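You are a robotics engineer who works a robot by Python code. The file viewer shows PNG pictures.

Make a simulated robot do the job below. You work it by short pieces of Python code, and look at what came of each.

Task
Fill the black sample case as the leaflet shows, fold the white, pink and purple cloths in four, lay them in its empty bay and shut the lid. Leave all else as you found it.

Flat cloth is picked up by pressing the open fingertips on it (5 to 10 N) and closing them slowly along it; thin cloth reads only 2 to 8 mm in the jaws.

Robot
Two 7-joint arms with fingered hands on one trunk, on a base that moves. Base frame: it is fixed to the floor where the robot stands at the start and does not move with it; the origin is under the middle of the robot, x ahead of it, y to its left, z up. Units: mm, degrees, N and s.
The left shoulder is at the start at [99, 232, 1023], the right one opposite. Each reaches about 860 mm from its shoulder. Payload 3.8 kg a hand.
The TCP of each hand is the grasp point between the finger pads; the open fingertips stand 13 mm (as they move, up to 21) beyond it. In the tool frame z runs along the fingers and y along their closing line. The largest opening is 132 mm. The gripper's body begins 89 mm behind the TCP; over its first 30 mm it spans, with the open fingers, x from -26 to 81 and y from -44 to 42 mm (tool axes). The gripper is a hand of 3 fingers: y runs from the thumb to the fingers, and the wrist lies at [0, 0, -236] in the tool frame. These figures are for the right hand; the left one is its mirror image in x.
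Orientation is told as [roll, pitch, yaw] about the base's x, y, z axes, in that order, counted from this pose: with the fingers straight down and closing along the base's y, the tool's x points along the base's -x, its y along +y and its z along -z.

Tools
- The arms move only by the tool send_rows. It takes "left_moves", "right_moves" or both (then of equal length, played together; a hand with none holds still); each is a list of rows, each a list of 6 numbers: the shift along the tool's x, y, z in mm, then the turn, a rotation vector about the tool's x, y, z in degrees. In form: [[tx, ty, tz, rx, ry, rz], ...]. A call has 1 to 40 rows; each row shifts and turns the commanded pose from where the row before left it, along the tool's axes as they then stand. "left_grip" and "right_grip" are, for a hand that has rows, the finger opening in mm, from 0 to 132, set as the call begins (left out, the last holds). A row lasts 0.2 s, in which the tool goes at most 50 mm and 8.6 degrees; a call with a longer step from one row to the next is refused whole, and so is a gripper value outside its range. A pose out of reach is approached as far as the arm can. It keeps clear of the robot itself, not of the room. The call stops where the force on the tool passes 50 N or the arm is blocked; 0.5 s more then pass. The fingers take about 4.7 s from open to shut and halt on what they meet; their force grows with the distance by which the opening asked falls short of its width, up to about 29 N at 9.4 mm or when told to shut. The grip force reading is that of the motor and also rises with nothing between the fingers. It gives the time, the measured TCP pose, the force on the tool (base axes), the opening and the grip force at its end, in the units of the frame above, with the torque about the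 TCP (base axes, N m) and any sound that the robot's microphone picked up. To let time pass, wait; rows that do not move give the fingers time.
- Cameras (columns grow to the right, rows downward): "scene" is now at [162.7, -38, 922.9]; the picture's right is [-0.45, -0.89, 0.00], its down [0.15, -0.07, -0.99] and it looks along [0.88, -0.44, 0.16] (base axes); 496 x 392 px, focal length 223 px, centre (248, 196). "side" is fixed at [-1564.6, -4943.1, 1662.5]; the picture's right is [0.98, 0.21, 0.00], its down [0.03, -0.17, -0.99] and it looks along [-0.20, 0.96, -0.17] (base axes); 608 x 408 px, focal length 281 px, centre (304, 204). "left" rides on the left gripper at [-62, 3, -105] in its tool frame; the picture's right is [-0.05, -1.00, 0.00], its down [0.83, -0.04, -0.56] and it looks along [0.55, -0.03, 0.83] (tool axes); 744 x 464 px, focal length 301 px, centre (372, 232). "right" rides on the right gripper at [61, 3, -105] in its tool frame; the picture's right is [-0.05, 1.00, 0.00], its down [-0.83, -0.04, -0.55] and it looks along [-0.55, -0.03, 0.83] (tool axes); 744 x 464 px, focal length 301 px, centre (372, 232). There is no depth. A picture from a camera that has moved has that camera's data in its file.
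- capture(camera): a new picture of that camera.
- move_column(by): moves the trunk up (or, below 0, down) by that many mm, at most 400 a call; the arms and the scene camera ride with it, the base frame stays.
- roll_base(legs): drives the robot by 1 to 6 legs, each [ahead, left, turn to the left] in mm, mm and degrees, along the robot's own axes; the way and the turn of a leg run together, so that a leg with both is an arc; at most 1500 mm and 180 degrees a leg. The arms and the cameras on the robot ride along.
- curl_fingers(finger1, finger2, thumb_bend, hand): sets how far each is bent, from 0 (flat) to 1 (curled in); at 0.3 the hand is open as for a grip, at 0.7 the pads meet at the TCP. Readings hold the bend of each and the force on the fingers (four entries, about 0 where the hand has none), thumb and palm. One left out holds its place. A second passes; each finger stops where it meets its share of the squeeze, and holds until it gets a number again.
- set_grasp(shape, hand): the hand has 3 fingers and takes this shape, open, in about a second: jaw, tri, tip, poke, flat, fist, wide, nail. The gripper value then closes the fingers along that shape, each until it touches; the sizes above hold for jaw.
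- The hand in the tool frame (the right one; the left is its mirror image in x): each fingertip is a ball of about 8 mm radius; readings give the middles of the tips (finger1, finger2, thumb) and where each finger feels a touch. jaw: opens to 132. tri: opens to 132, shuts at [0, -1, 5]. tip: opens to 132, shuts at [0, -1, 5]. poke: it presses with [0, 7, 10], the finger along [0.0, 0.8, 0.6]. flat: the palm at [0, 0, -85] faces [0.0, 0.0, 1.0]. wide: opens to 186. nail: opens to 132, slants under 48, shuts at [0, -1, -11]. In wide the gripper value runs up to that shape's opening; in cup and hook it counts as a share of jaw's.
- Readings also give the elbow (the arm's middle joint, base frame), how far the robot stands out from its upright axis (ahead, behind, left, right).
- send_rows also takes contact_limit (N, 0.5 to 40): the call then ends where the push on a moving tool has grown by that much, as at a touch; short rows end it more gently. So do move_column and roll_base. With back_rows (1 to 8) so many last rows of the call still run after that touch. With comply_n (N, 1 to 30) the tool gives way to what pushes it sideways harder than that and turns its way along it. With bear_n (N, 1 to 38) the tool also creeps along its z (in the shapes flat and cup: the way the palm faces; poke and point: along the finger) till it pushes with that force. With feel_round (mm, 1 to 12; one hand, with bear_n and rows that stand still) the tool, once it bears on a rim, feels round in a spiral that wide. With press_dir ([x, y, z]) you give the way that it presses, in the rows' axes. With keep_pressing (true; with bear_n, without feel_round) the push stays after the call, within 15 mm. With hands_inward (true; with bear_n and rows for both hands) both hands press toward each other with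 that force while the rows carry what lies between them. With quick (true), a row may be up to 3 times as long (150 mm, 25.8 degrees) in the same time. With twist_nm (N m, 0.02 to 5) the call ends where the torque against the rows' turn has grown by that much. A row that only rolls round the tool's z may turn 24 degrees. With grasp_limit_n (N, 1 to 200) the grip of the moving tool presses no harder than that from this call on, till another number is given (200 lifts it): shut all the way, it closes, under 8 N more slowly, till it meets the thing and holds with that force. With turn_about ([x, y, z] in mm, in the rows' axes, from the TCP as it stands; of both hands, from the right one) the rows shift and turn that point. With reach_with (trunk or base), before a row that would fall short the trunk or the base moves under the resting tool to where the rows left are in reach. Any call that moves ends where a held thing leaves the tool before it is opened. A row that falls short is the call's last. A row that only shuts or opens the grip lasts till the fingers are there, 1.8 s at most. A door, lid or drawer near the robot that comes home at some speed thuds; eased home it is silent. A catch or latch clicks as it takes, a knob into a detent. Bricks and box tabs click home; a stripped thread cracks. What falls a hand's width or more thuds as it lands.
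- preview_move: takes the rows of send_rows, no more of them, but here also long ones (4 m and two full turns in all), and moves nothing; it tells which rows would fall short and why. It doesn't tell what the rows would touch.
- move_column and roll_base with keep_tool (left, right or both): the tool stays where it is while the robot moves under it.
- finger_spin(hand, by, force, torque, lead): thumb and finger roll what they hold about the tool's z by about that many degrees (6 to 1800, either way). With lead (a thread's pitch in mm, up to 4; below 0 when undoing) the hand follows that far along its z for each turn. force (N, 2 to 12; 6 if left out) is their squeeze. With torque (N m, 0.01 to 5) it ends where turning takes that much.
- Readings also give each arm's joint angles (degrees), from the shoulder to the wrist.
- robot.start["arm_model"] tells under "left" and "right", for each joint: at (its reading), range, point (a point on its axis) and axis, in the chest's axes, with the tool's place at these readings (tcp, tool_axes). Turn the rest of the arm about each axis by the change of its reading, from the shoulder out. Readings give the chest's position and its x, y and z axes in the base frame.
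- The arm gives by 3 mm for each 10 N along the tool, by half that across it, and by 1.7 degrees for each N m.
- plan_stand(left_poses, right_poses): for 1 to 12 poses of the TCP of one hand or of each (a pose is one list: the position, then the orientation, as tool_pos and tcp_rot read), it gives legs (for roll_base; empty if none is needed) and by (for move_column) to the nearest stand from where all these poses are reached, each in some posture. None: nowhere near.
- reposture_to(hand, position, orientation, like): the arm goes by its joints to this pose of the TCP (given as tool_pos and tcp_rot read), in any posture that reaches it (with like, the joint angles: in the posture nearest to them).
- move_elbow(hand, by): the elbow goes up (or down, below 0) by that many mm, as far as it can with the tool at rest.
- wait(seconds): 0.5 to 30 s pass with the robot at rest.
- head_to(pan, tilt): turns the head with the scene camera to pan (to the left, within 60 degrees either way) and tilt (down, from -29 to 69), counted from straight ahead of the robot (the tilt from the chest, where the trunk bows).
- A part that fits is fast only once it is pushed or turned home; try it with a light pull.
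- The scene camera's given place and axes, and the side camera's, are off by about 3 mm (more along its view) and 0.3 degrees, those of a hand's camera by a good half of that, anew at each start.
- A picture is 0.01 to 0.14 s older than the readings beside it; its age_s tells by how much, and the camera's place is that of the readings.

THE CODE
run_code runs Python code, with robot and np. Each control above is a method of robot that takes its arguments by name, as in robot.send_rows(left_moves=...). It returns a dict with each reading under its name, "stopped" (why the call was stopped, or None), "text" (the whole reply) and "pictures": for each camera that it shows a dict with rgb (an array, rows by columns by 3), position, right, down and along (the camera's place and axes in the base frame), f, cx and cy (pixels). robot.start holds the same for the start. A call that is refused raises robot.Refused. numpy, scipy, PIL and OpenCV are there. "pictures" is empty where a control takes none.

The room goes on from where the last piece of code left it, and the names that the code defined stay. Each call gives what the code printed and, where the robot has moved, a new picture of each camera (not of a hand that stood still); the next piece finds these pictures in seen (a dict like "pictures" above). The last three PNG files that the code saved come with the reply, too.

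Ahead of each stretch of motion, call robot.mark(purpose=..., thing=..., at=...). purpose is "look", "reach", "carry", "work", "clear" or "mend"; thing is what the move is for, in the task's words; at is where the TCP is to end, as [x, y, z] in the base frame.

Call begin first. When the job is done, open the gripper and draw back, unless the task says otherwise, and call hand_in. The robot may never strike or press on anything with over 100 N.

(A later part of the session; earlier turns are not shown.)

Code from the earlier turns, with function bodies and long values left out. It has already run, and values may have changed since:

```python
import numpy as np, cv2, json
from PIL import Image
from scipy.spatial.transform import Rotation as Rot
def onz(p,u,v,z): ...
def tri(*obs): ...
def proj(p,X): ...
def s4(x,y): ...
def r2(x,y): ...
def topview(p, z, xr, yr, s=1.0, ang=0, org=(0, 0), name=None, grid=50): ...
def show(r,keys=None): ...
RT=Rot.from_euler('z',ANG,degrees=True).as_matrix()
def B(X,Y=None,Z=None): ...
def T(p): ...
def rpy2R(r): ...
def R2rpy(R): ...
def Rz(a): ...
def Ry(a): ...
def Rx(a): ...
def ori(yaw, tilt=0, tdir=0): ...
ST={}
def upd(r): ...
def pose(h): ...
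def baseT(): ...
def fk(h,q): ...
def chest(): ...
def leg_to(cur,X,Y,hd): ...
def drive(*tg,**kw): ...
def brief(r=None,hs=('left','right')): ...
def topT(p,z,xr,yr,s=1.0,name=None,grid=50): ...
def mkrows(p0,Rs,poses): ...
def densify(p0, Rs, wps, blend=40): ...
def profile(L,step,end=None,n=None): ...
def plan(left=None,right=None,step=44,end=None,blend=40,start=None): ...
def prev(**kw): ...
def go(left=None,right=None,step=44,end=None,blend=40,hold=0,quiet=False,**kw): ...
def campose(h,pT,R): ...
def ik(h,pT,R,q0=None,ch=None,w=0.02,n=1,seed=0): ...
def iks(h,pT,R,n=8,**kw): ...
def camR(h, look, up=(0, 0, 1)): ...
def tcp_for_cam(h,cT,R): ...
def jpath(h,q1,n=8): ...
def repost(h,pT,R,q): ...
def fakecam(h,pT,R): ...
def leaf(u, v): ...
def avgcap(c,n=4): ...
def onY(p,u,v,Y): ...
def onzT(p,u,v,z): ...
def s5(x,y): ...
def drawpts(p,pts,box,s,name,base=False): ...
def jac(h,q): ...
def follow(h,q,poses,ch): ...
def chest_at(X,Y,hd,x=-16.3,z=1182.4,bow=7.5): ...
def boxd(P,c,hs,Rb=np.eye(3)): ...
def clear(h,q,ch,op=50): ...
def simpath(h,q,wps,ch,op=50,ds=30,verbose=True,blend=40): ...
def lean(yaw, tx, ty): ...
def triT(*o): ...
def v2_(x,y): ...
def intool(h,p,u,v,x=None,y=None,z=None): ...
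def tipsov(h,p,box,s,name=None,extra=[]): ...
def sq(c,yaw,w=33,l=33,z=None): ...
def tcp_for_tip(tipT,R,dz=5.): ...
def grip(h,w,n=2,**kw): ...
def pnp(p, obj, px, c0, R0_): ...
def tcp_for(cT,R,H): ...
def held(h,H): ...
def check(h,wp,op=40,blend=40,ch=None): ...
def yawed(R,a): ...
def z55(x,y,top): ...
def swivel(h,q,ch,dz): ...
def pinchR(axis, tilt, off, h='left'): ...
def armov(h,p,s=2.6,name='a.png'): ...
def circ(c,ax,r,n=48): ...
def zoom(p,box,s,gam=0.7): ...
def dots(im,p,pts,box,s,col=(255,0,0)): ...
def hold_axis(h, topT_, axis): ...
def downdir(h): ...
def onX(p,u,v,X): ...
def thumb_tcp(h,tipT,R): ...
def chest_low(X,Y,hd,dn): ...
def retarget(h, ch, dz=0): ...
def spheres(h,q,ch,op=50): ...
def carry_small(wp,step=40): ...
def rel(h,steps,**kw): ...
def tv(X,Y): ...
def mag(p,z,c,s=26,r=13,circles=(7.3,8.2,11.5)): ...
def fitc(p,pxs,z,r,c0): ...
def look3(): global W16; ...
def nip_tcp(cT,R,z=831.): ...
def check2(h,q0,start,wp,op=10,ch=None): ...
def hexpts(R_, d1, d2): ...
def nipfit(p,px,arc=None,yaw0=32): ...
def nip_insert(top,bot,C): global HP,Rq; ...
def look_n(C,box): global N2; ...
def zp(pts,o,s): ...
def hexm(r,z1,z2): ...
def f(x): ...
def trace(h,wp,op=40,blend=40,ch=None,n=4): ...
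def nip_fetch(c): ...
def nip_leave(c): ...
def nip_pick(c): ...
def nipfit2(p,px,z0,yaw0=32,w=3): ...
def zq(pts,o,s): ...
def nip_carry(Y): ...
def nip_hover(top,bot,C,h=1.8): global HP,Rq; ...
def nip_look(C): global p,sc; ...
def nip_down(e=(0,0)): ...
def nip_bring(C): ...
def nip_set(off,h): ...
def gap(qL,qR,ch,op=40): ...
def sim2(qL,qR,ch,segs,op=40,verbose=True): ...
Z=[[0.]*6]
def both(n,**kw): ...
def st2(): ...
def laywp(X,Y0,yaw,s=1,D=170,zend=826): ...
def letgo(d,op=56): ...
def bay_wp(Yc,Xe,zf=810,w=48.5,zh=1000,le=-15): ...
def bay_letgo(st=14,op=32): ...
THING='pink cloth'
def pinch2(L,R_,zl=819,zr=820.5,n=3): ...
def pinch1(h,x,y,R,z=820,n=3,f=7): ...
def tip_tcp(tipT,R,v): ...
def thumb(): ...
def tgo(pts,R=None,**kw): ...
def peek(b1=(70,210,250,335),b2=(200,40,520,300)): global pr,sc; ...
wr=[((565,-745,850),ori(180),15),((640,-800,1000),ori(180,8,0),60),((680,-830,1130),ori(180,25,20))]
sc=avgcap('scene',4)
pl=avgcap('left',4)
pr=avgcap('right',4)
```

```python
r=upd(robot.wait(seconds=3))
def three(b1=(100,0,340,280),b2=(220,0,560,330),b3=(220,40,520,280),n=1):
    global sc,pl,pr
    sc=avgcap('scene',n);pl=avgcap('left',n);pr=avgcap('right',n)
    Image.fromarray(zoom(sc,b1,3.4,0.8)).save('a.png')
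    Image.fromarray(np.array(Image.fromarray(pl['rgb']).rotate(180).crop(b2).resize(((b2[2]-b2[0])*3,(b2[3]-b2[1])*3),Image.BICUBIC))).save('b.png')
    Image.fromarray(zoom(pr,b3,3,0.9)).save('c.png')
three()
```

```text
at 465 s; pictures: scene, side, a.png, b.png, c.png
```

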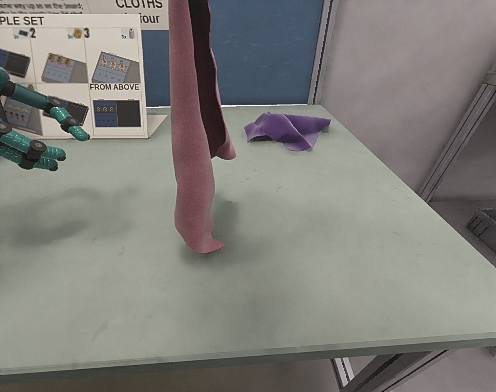

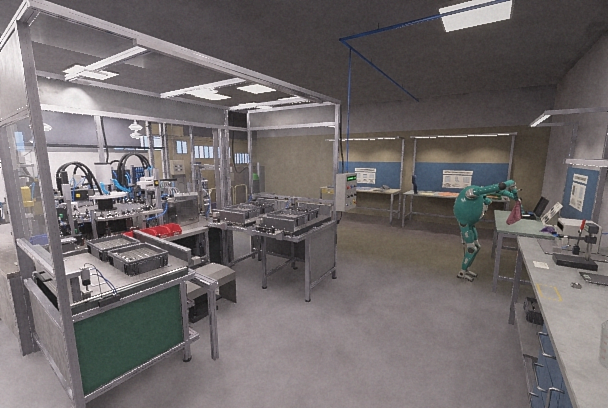

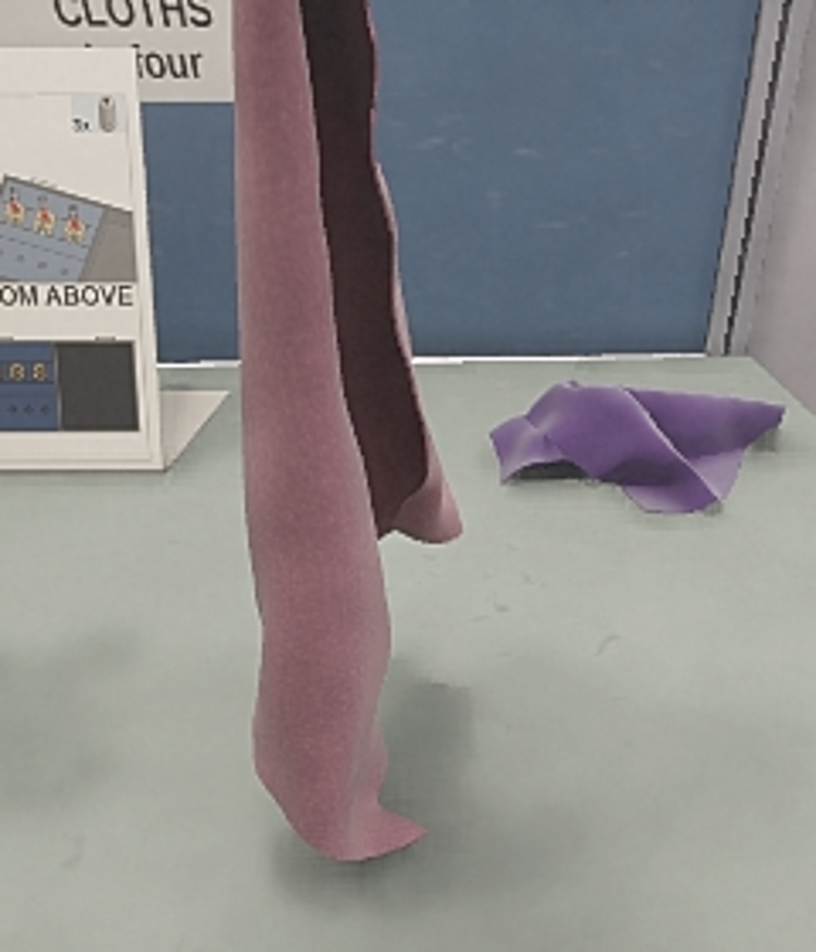

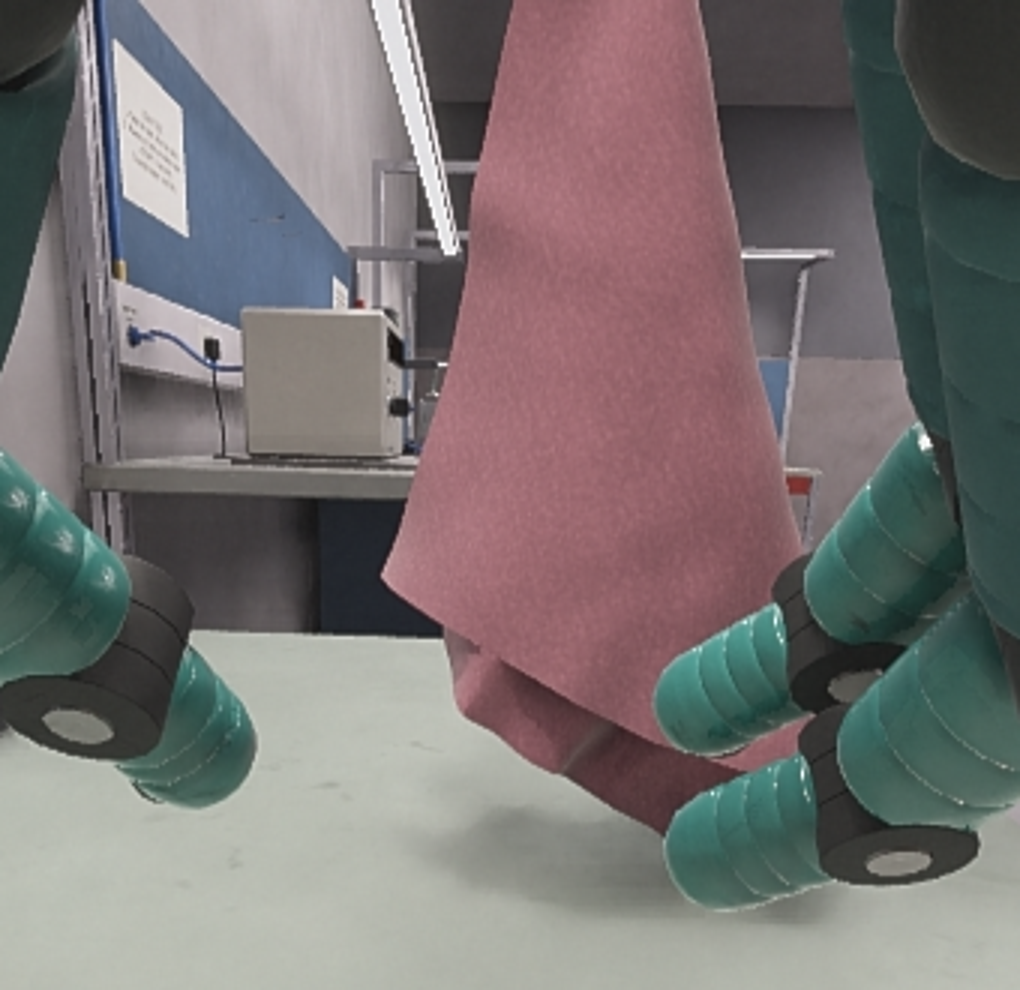

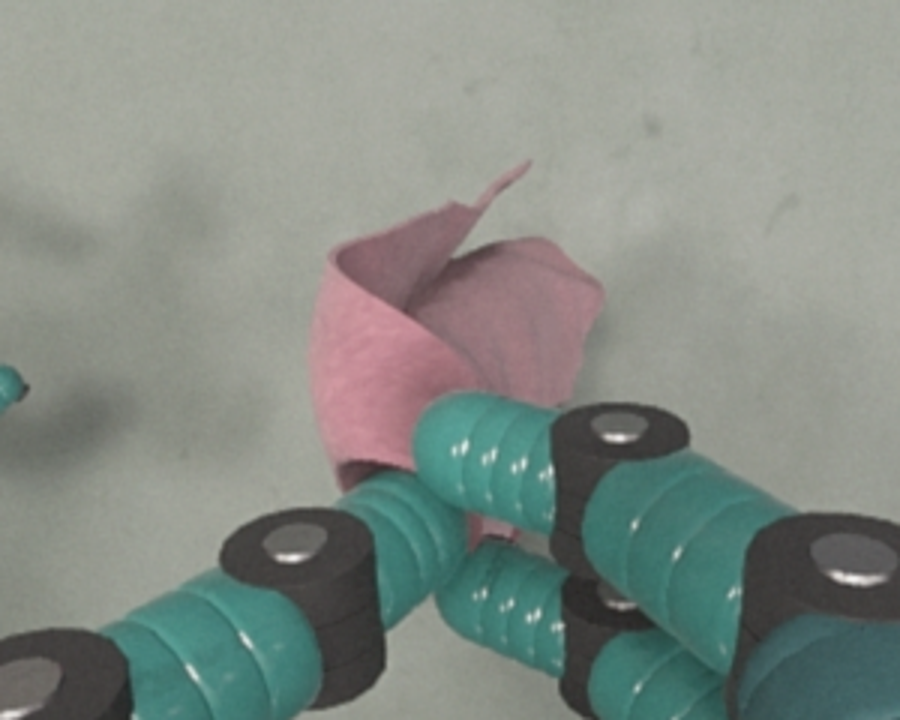

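```python
print('C2',triT((pl,744-348,464-192),(pr,396.7,94)))
BP=baseT().copy()
def LT(a,l,z,b=None):
    b=BP if b is None else b;c,s=np.cos(np.radians(b[2])),np.sin(np.radians(b[2]));return np.array([b[0]+c*a-s*l,b[1]+s*a+c*l,z])
def TL(p,b=None):
    b=BP if b is None else b;c,s=np.cos(np.radians(b[2])),np.sin(np.radians(b[2]));d=np.array(p[:2])-b[:2];return np.array([c*d[0]+s*d[1],-s*d[0]+c*d[1],p[2]])
def ll(yaw,ta=0,tl=0,b=None):
    b=BP if b is None else b;return RT@Rz(b[2])@RT.T@lean(yaw,ta,tl)
wr=[(LT(440,10,1175),ll(235,-18,-12),30),(LT(440,-50,1185),ll(275,-15,-15))]
wl=[(LT(450,190,930),ll(90,0,55))]
print(TL(T(pose('left')[0])),TL(T(pose('right')[0])))
qa,qb=sim2(ST['left_joint angles'],ST['right_joint angles'],chest(),[(wl,wr),([(LT(440,30,945),ll(90,0,65))],None),([(LT(440,130,1020),ll(90,0,35)),(LT(440,185,1130),ll(90,-10,5))],[(LT(440,-65,1130),ll(270,-10,-5))]),([(LT(310,180,1075),ll(90,0,0)),(LT(565,180,830),ll(90,0,0))],[(LT(310,-70,1075),ll(270,0,0)),(LT(565,-70,830),ll(270,0,0))])],op=56)
```

```text
C2 (array([ 764.1, -818.2,  900.9]), [0.4, 0.4])
[442.5 314.  913.1] [ 439.3   87.5 1130. ]
gap (253, 'fing', 'fing')
   l err 0 mg 49 (94, 'table', 'fing') q [ 56  72 -62  92 -40  56   6] elb [ 524 -355 1144]
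   r err 0 mg 26 (314, 'table', 'fing') q [ 105   55  -59  104  -79   89 -107] elb [  438 -1245  1309]
gap (208, 'fing', 'fing')
   l err 0 mg 45 (111, 'table', 'fing') q [ 60  58 -65  99 -44  38  16] elb [ 562 -416 1105]
   r err 0 mg 26 (363, 'table', 'fing') q [ 105   55  -59  104  -79   89 -107] elb [  438 -1245  1309]
gap (156, 'palm', 'cam')
   l err 0 mg 31 (134, 'table', 'cam') q [111  72 -80 108 -72  84  61] elb [ 547 -423 1333]
   r err 0 mg 21 (311, 'table', 'fing') q [ 104   51  -65  102  -80   94 -104] elb [  453 -1231  1297]
gap (135, 'palm', 'cam')
   l err 0 mg 16 (17, 'table', 'fing') q [ 86  39 -92  62 -82  69  39] elb [ 622 -557 1167]
   r err 0 mg 21 (17, 'table', 'fing') q [  84   23  -80   51  -93   77 -136] elb [  509 -1131  1135]
at 465 s; pictures: none, as the robot has not moved
```

```python
wr=[(LT(440,20,1172),ll(232,-18,-12),30),(LT(440,-50,1178),ll(270,-15,-15))]
wl=[(LT(445,170,940),ll(90,0,60))]
robot.mark(purpose="mend",thing=THING,at=list(B(LT(440,30,945))))
r=go(left=wl,right=wr,step=26,left_grip=70,quiet=True);st2()
r=upd(robot.wait(seconds=3))
three(b1=(120,0,360,280),b2=(200,0,560,330))
```

```text
left [ 702.7 -740.8  943.1] F [ 0.1  0.4 -0.4] open 69.1 gf 0.2 ff [0.0, 0.0, 0.0, 0.1, 0.0, 0.0]
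right [ 652.6 -955.2 1178. ] F [ 0.1 -0.3 -1.3] open 0.0 gf 29.4 ff [0.0, 0.0, 0.1, 0.0, 0.0, 0.0]
at 473 s; pictures: scene, right, left, side, a.png, b.png, c.png
```

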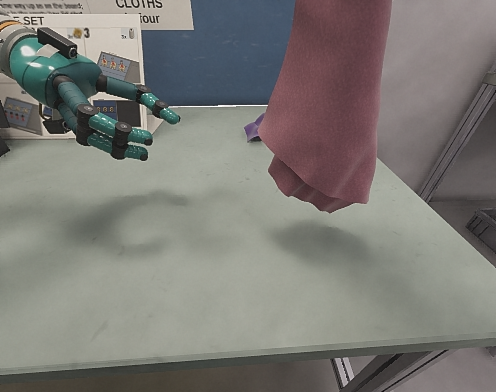

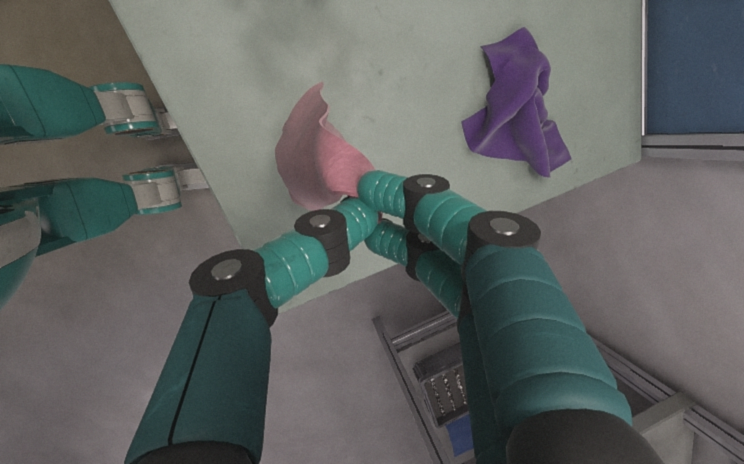

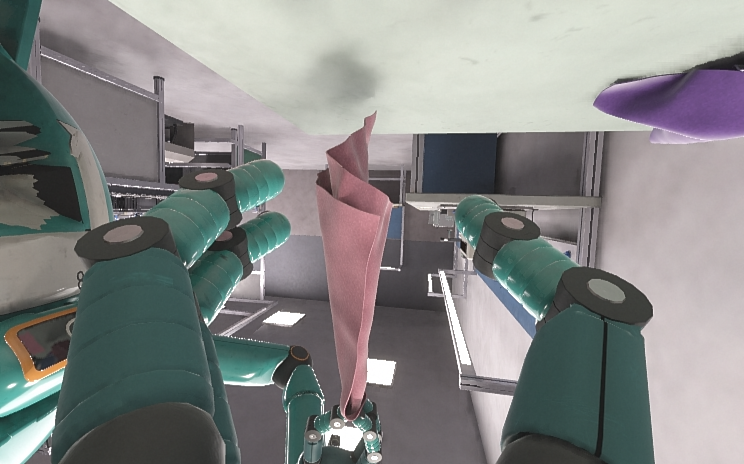

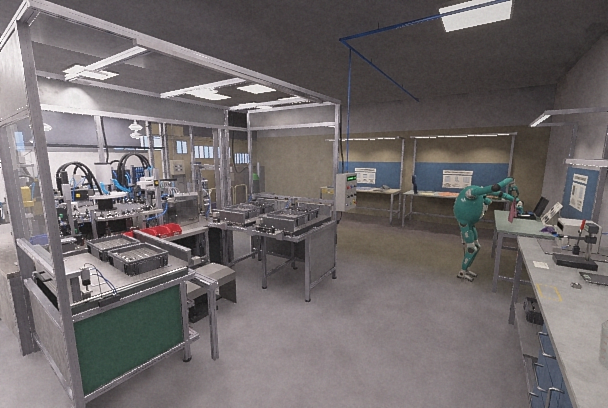

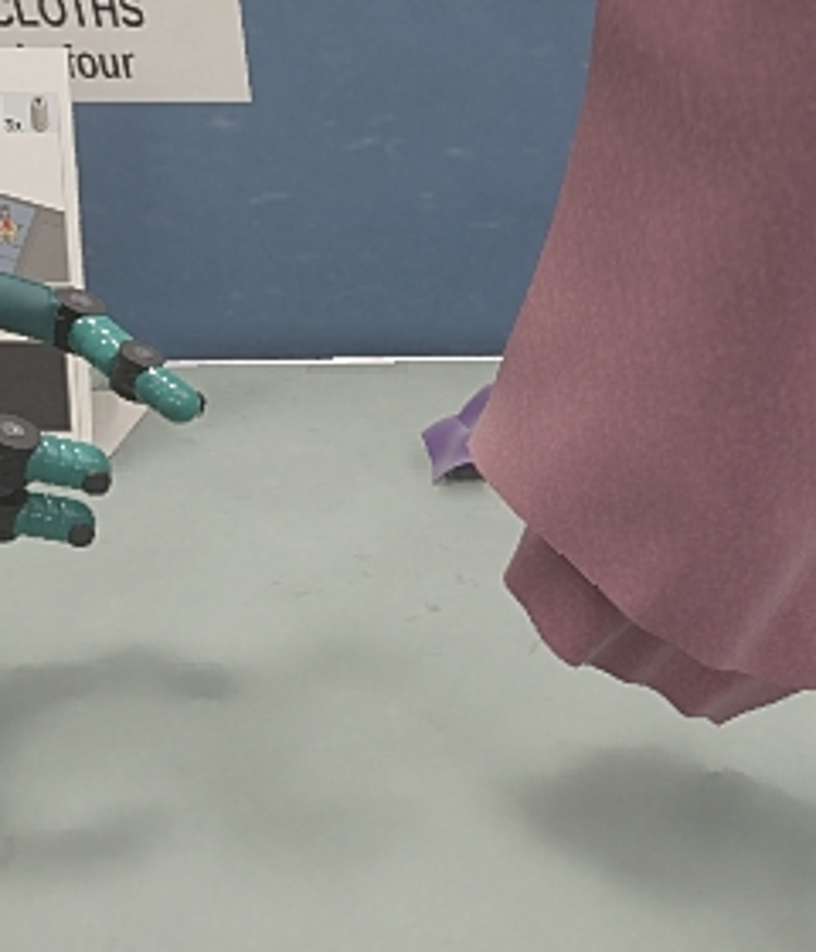

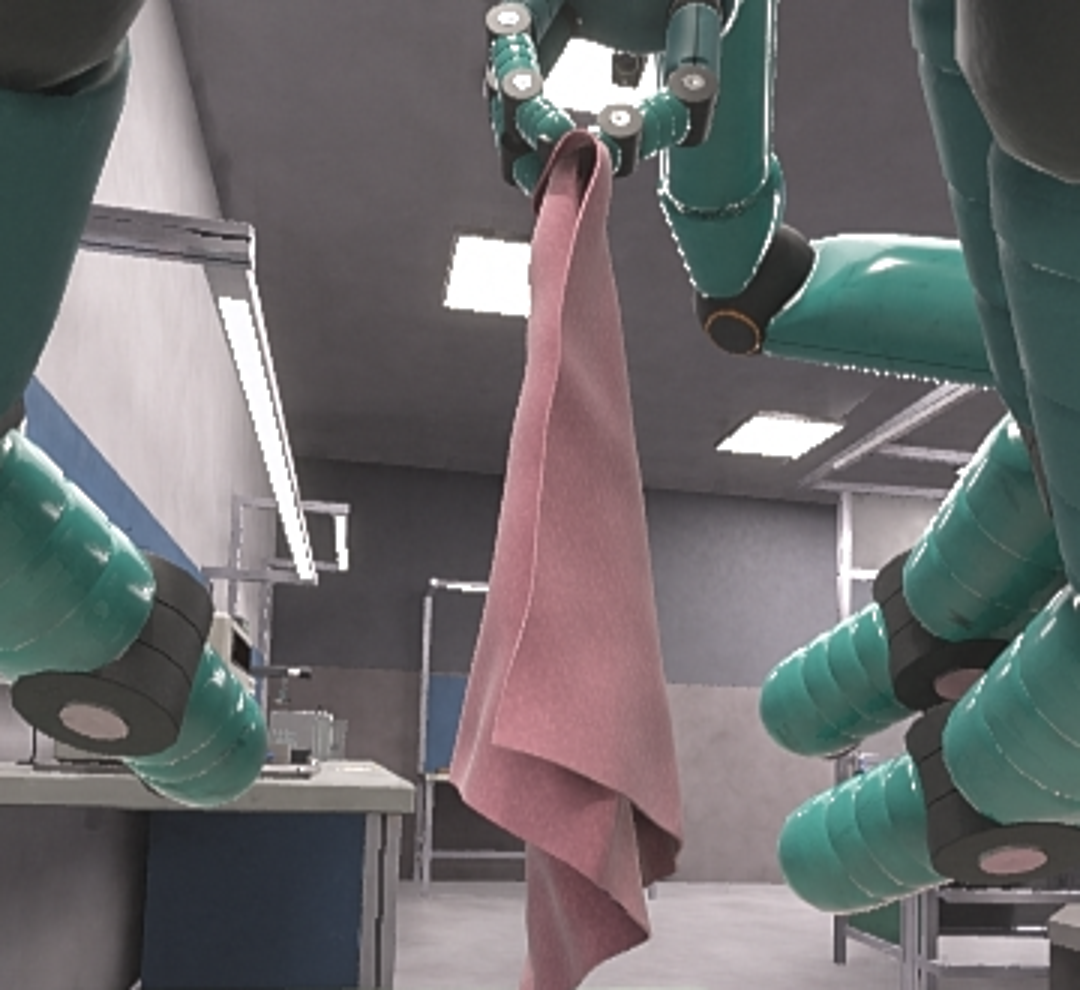

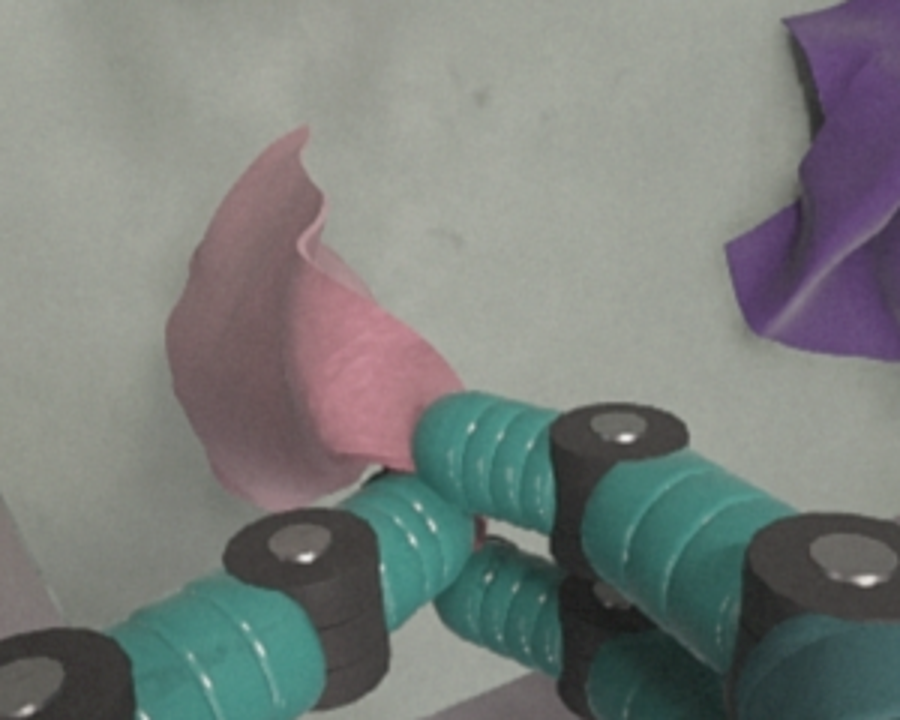

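```python
PUR2=dict(pr=avgcap('right',3))
c2,e=triT((sc,257.6,130.9),(pl,379.3,216.7),(pr,322.7,82));print('C2',TL(c2),e)
c3,e=triT((sc,268,170),(pl,744-350.7,464-259.3));print('lobe',TL(c3),e)
sc2=avgcap('scene',1);pl2=avgcap('left',1)
print(np.abs(sc2['rgb'].astype(float)-sc['rgb']).max(2)[100:220,240:380].mean(),np.abs(pl2['rgb'].astype(float)-pl['rgb']).max(2)[100:300,310:400].mean())
Image.fromarray(np.hstack([zoom(pl,(300,100,420,300),4,1),zoom(pl2,(300,100,420,300),4,1)])).save('a.png')
im=topT(PUR2['pr'],820,(860,1180),(-1170,-830),3,'b.png',20)
```

```text
C2 [455.8  36.5 947.6] [3.8, 3.3, 1.4]
lobe [457.7  22.2 917.5] [18.8, 18.8]
3.294404761904762 15.55311111111111
at 473 s; pictures: a.png, b.png
```

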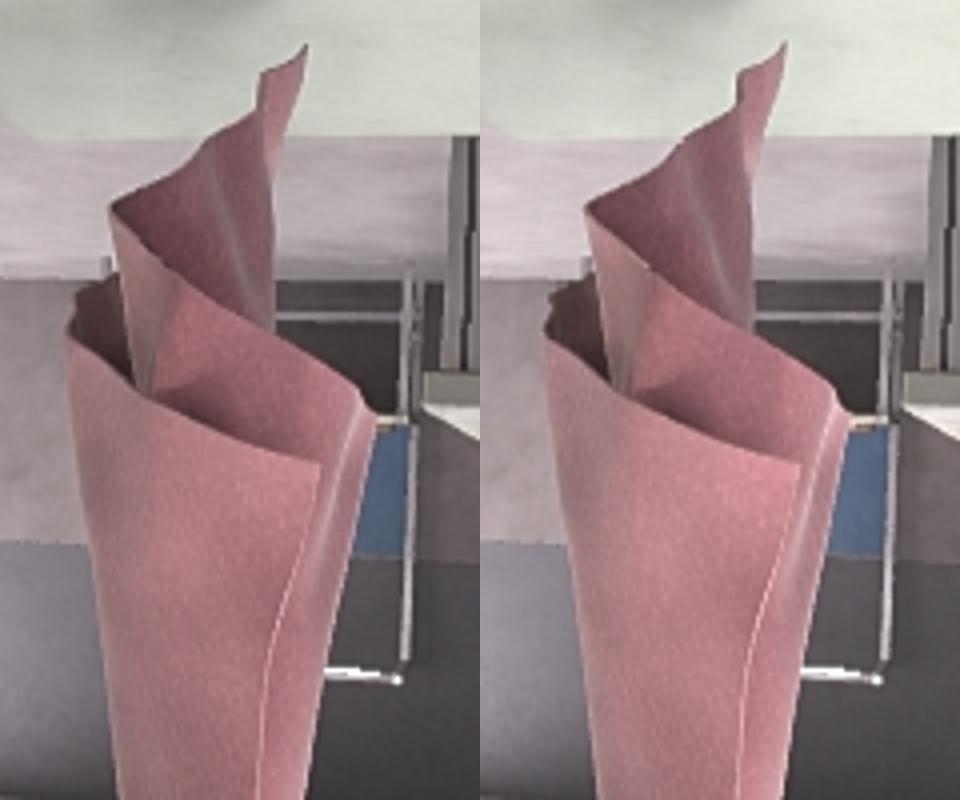

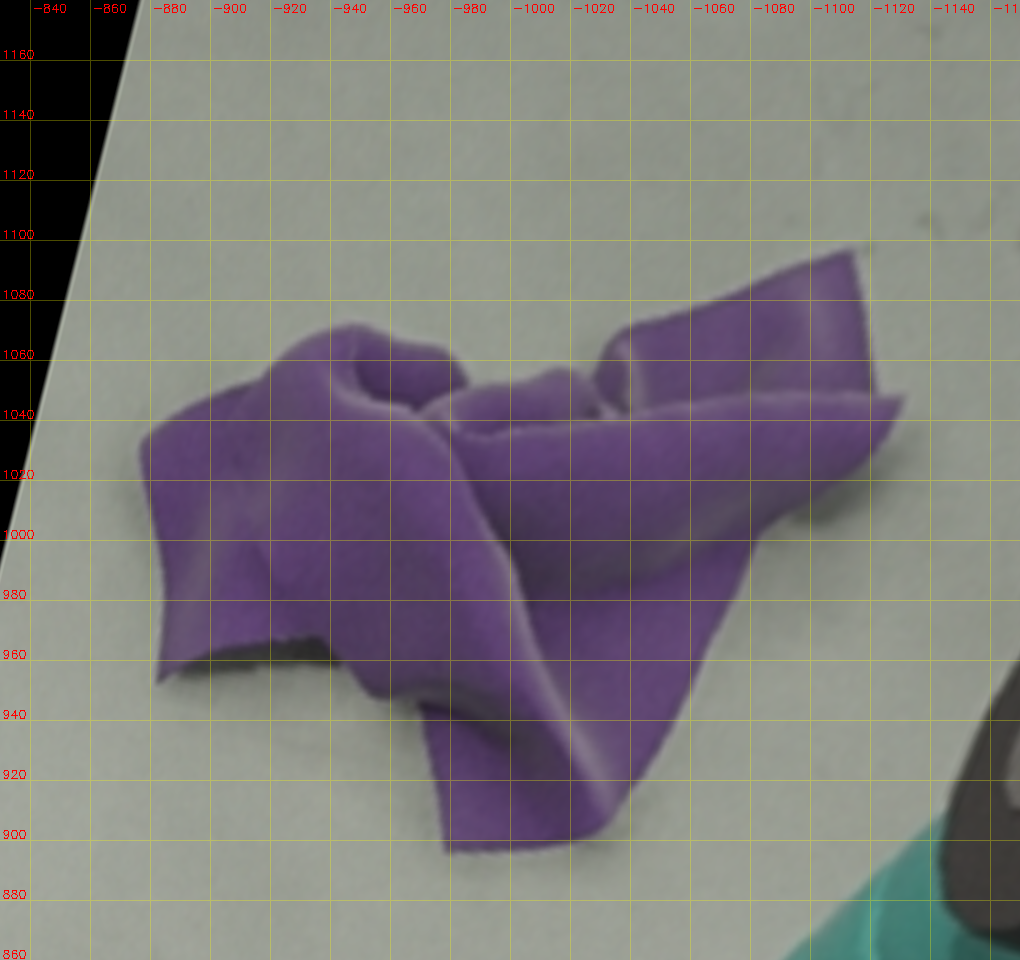

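```python
d=pl['along']+pl['right']*(393.7-pl['cx'])/pl['f']+pl['down']*(203-pl['cy'])/pl['f']
for t in (250,280,310,340): q=TL(T(pl['position']+d*t));print(q,np.linalg.norm(q-TL(T(pose('right')[0]))))
wl=[(LT(450,70,978),ll(90,0,60),25),(LT(451,21,956.5),ll(90,0,60))]
r=go(left=wl,step=24,end=8,left_grip=50,quiet=True);st2()
three(b1=(160,20,400,260),b2=(220,100,520,380),b3=(220,20,460,260))
```

```text
[465.9  41.2 932.7] 262.83476513796035
[468.8  11.2 931.6] 255.34394492971242
[471.7 -18.9 930.4] 251.28648477352752
[474.5 -49.  929.3] 250.82905616740558
left [ 677.6 -888.1  957.3] F [ 0.   0.  -0.1] open 49.6 gf 0.0 ff [0.0, 0.0, 0.0, 0.0, 0.1, 0.0]
right [ 652.6 -955.2 1177.9] F [ 0.1 -0.3 -1.3] open 0.0 gf 28.7 ff [0.0, 0.0, 0.1, 0.0, 0.0, 0.1]
at 476 s; pictures: scene, left, side, a.png, b.png, c.png
```

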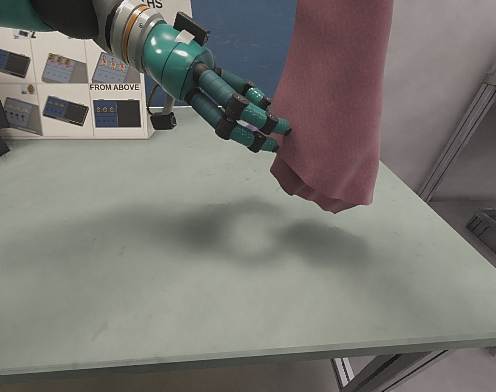

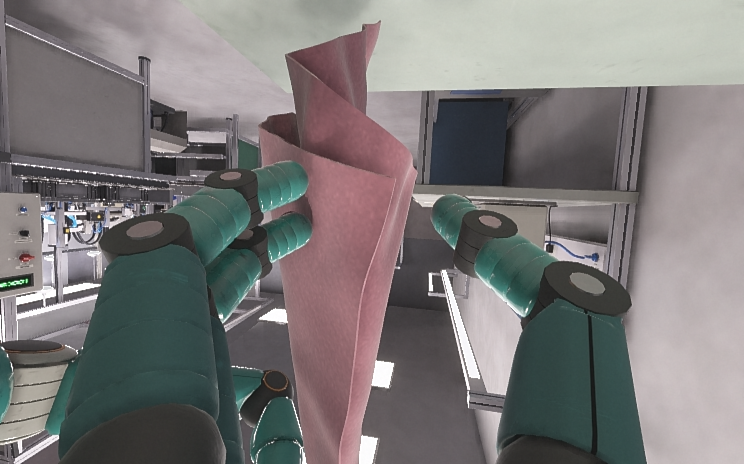

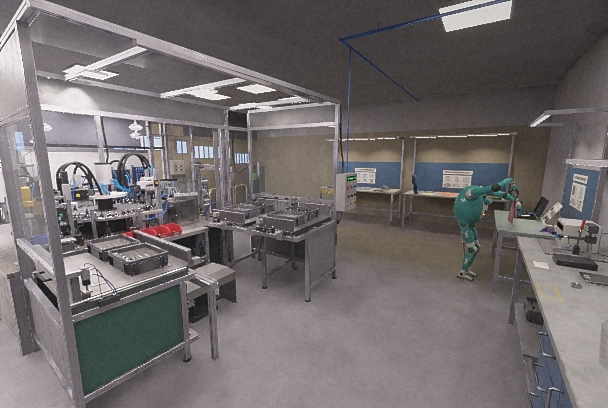

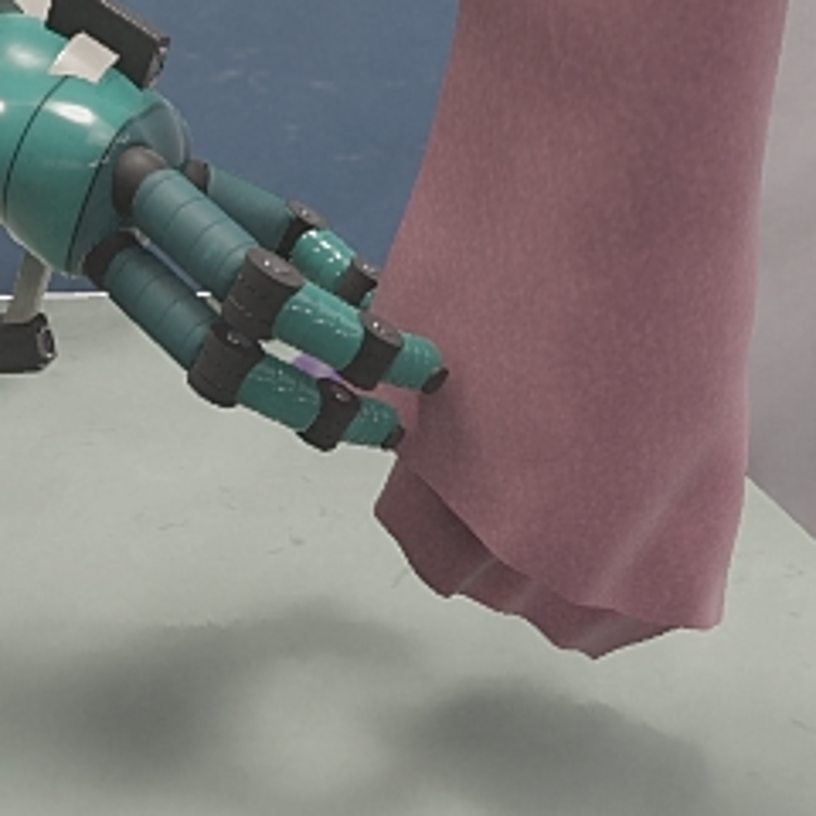

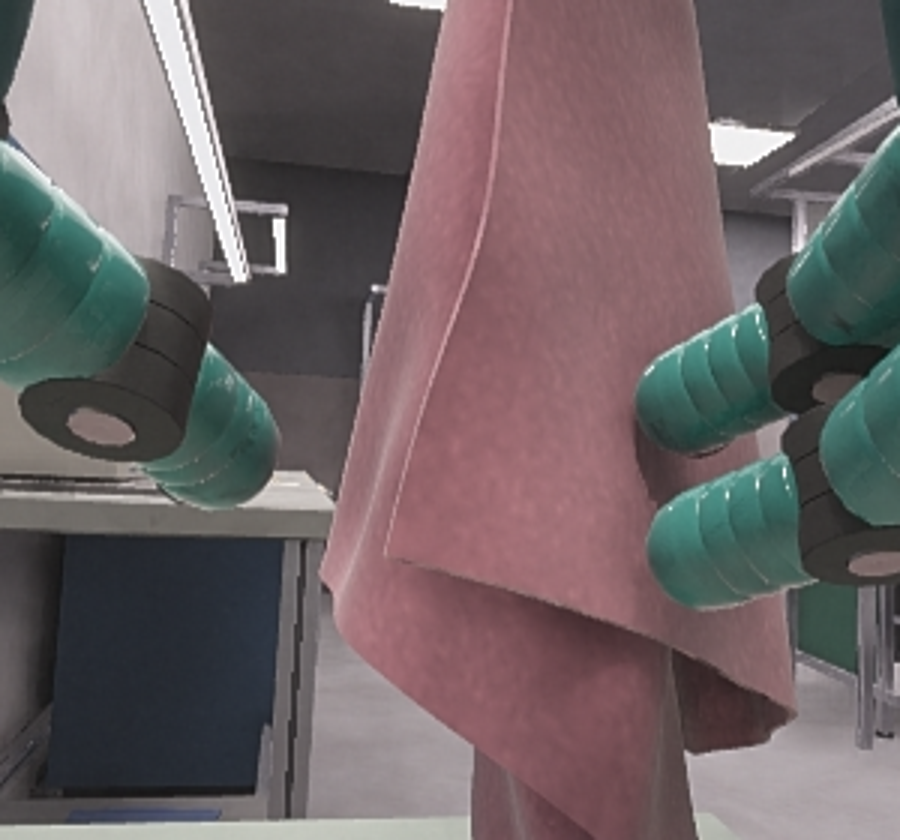

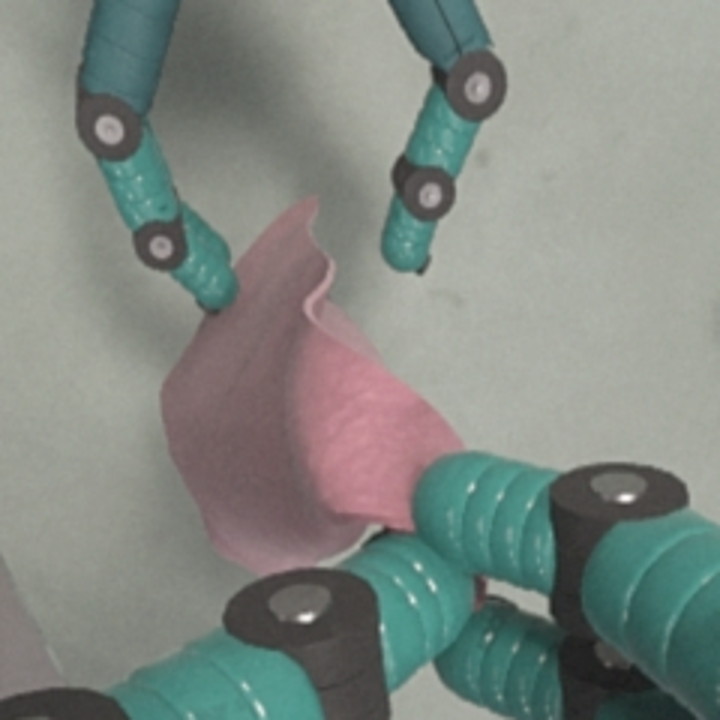

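```python
rows=[[0,1.6,0.4,0,0,0]]*8+Z*2
r=upd(robot.send_rows(left_moves=rows,left_grip=0));st2();print(ST['left_fingertips'])
three(b1=(160,20,400,260),b2=(220,100,520,380),b3=(220,20,460,260))
```

```text
left [ 664.3 -887.8  955.2] F [0.2 0.3 0.1] open 0.0 gf 20.4 ff [0.0, 0.0, 0.0, 0.0, 0.0, 0.1]
right [ 652.6 -955.3 1177.8] F [ 0.2 -0.2 -1.5] open 0.0 gf 29.0 ff [0.0, 0.0, 0.1, 0.0, 0.1, 0.1]
[[-12.1, 5.4, 7.0], [12.3, 5.8, 6.9], [0.0, -7.9, 5.9]]
at 478 s; pictures: scene, left, side, a.png, b.png, c.png
```

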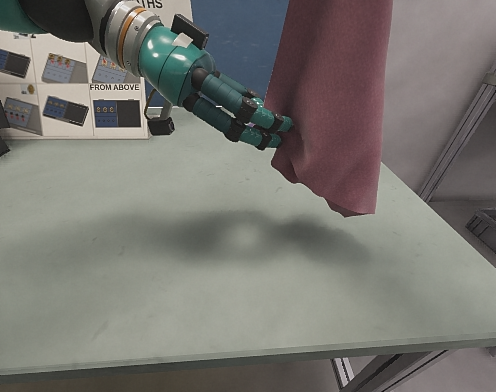

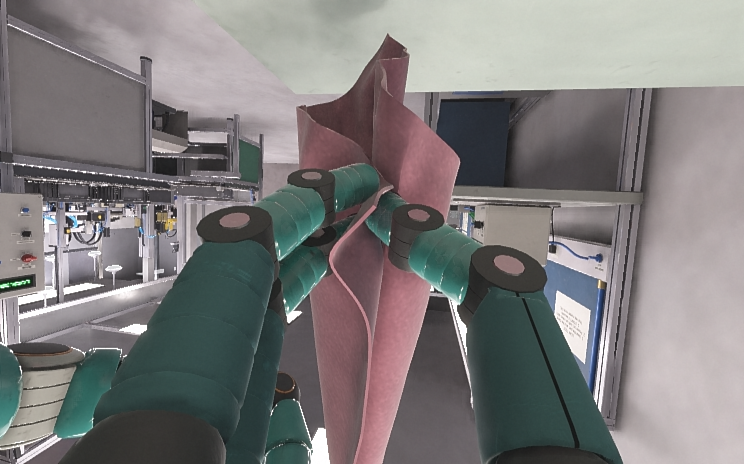

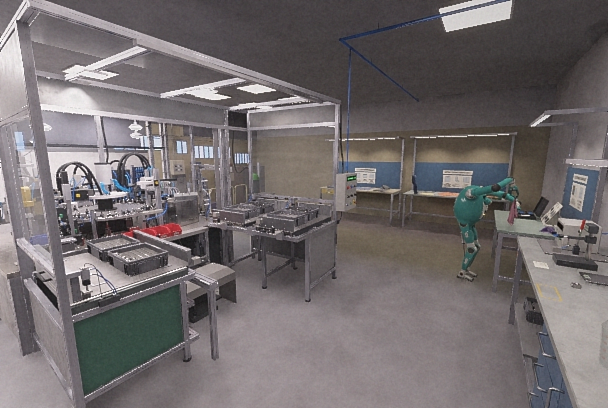

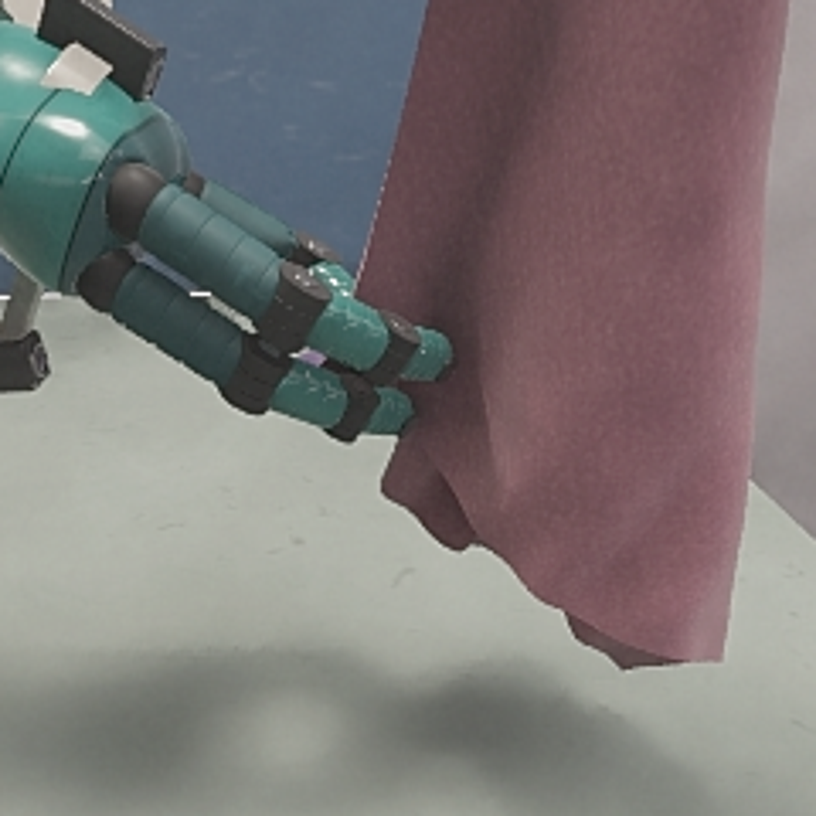

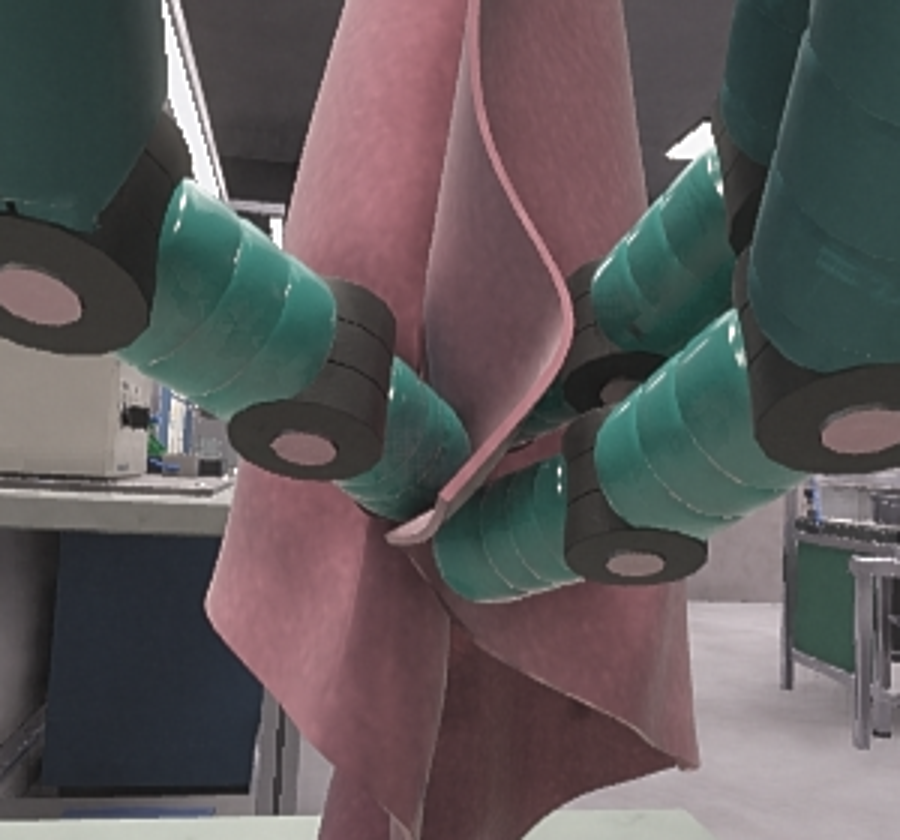

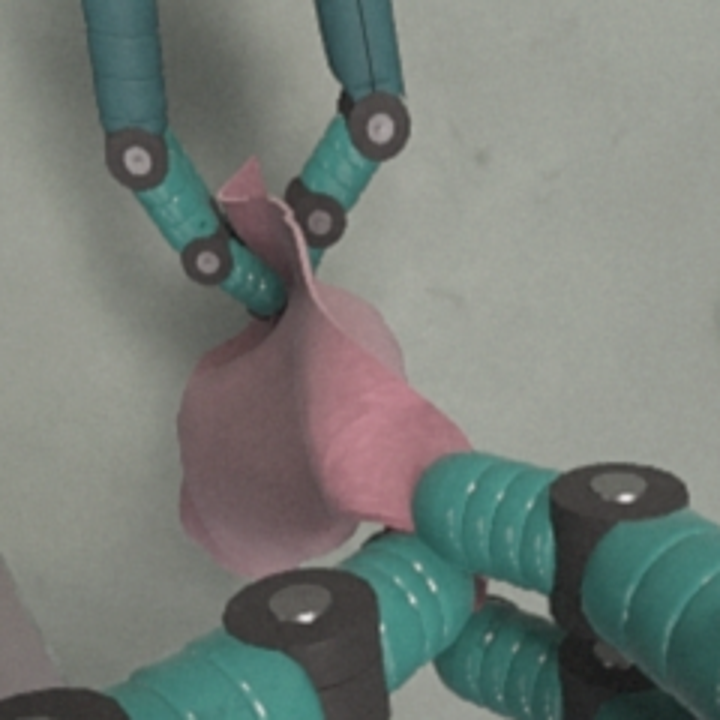

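```python
wl=[(LT(438,98,988),ll(90,0,42),40),(LT(432,158,1055),ll(90,0,22),40),(LT(425,178,1120),ll(90,0,6))]
wr=[(LT(438,-54,1160),ll(270,-12,-12),10),(LT(432,-58,1141),ll(270,-8,-9),10),(LT(425,-62,1120),ll(270,-4,-5))]
m=plan(wl,wr,step=26)
def tcpdist(m):
    P={h:pose(h) for h in('left','right')};out=[]
    for a,b in zip(m['left_moves'],m['right_moves']):
        for h,x in(('left',a),('right',b)):
            p_,R_=P[h];P[h]=(p_+R_@np.array(x[:3]),R_@Rot.from_rotvec(np.radians(x[3:])).as_matrix())
        out.append(round(np.linalg.norm(P['left'][0]-P['right'][0])))
    return out
print(tcpdist(m));sim2(ST['left_joint angles'],ST['right_joint angles'],chest(),[(wl,wr)],op=5)
robot.mark(purpose="mend",thing=THING,at=list(B(wl[-1][0])))
r=go(left=wl,right=wr,step=26,quiet=True);st2()
r=upd(robot.wait(seconds=1))
sc=avgcap('scene',1);Image.fromarray(zoom(sc,(60,0,400,280),3,0.8)).save('a.png')
```

```text
[230, 226, 225, 225, 224, 224, 223, 225, 227, 229, 231, 234, 237, 240]
gap (149, 'palm', 'cam')
   l err 0 mg 28 (142, 'table', 'fing') q [111  69 -82 103 -64  87  57] elb [ 557 -437 1331]
   r err 0 mg 20 (306, 'table', 'fing') q [ 103   50  -64  100  -76   95 -105] elb [  459 -1227  1289]
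left [ 684.2 -729.3 1120. ] F [ 0.   0.2 -0.6] open 0.0 gf 29.0 ff [0.1, 0.1, 0.0, 0.0, 0.0, 0.1]
right [ 634.4 -963.7 1119.9] F [ 0.9  0.4 -1. ] open 0.0 gf 29.3 ff [0.0, 0.0, 0.0, 0.0, 0.0, 0.0]
at 483 s; pictures: scene, right, left, side, a.png
```

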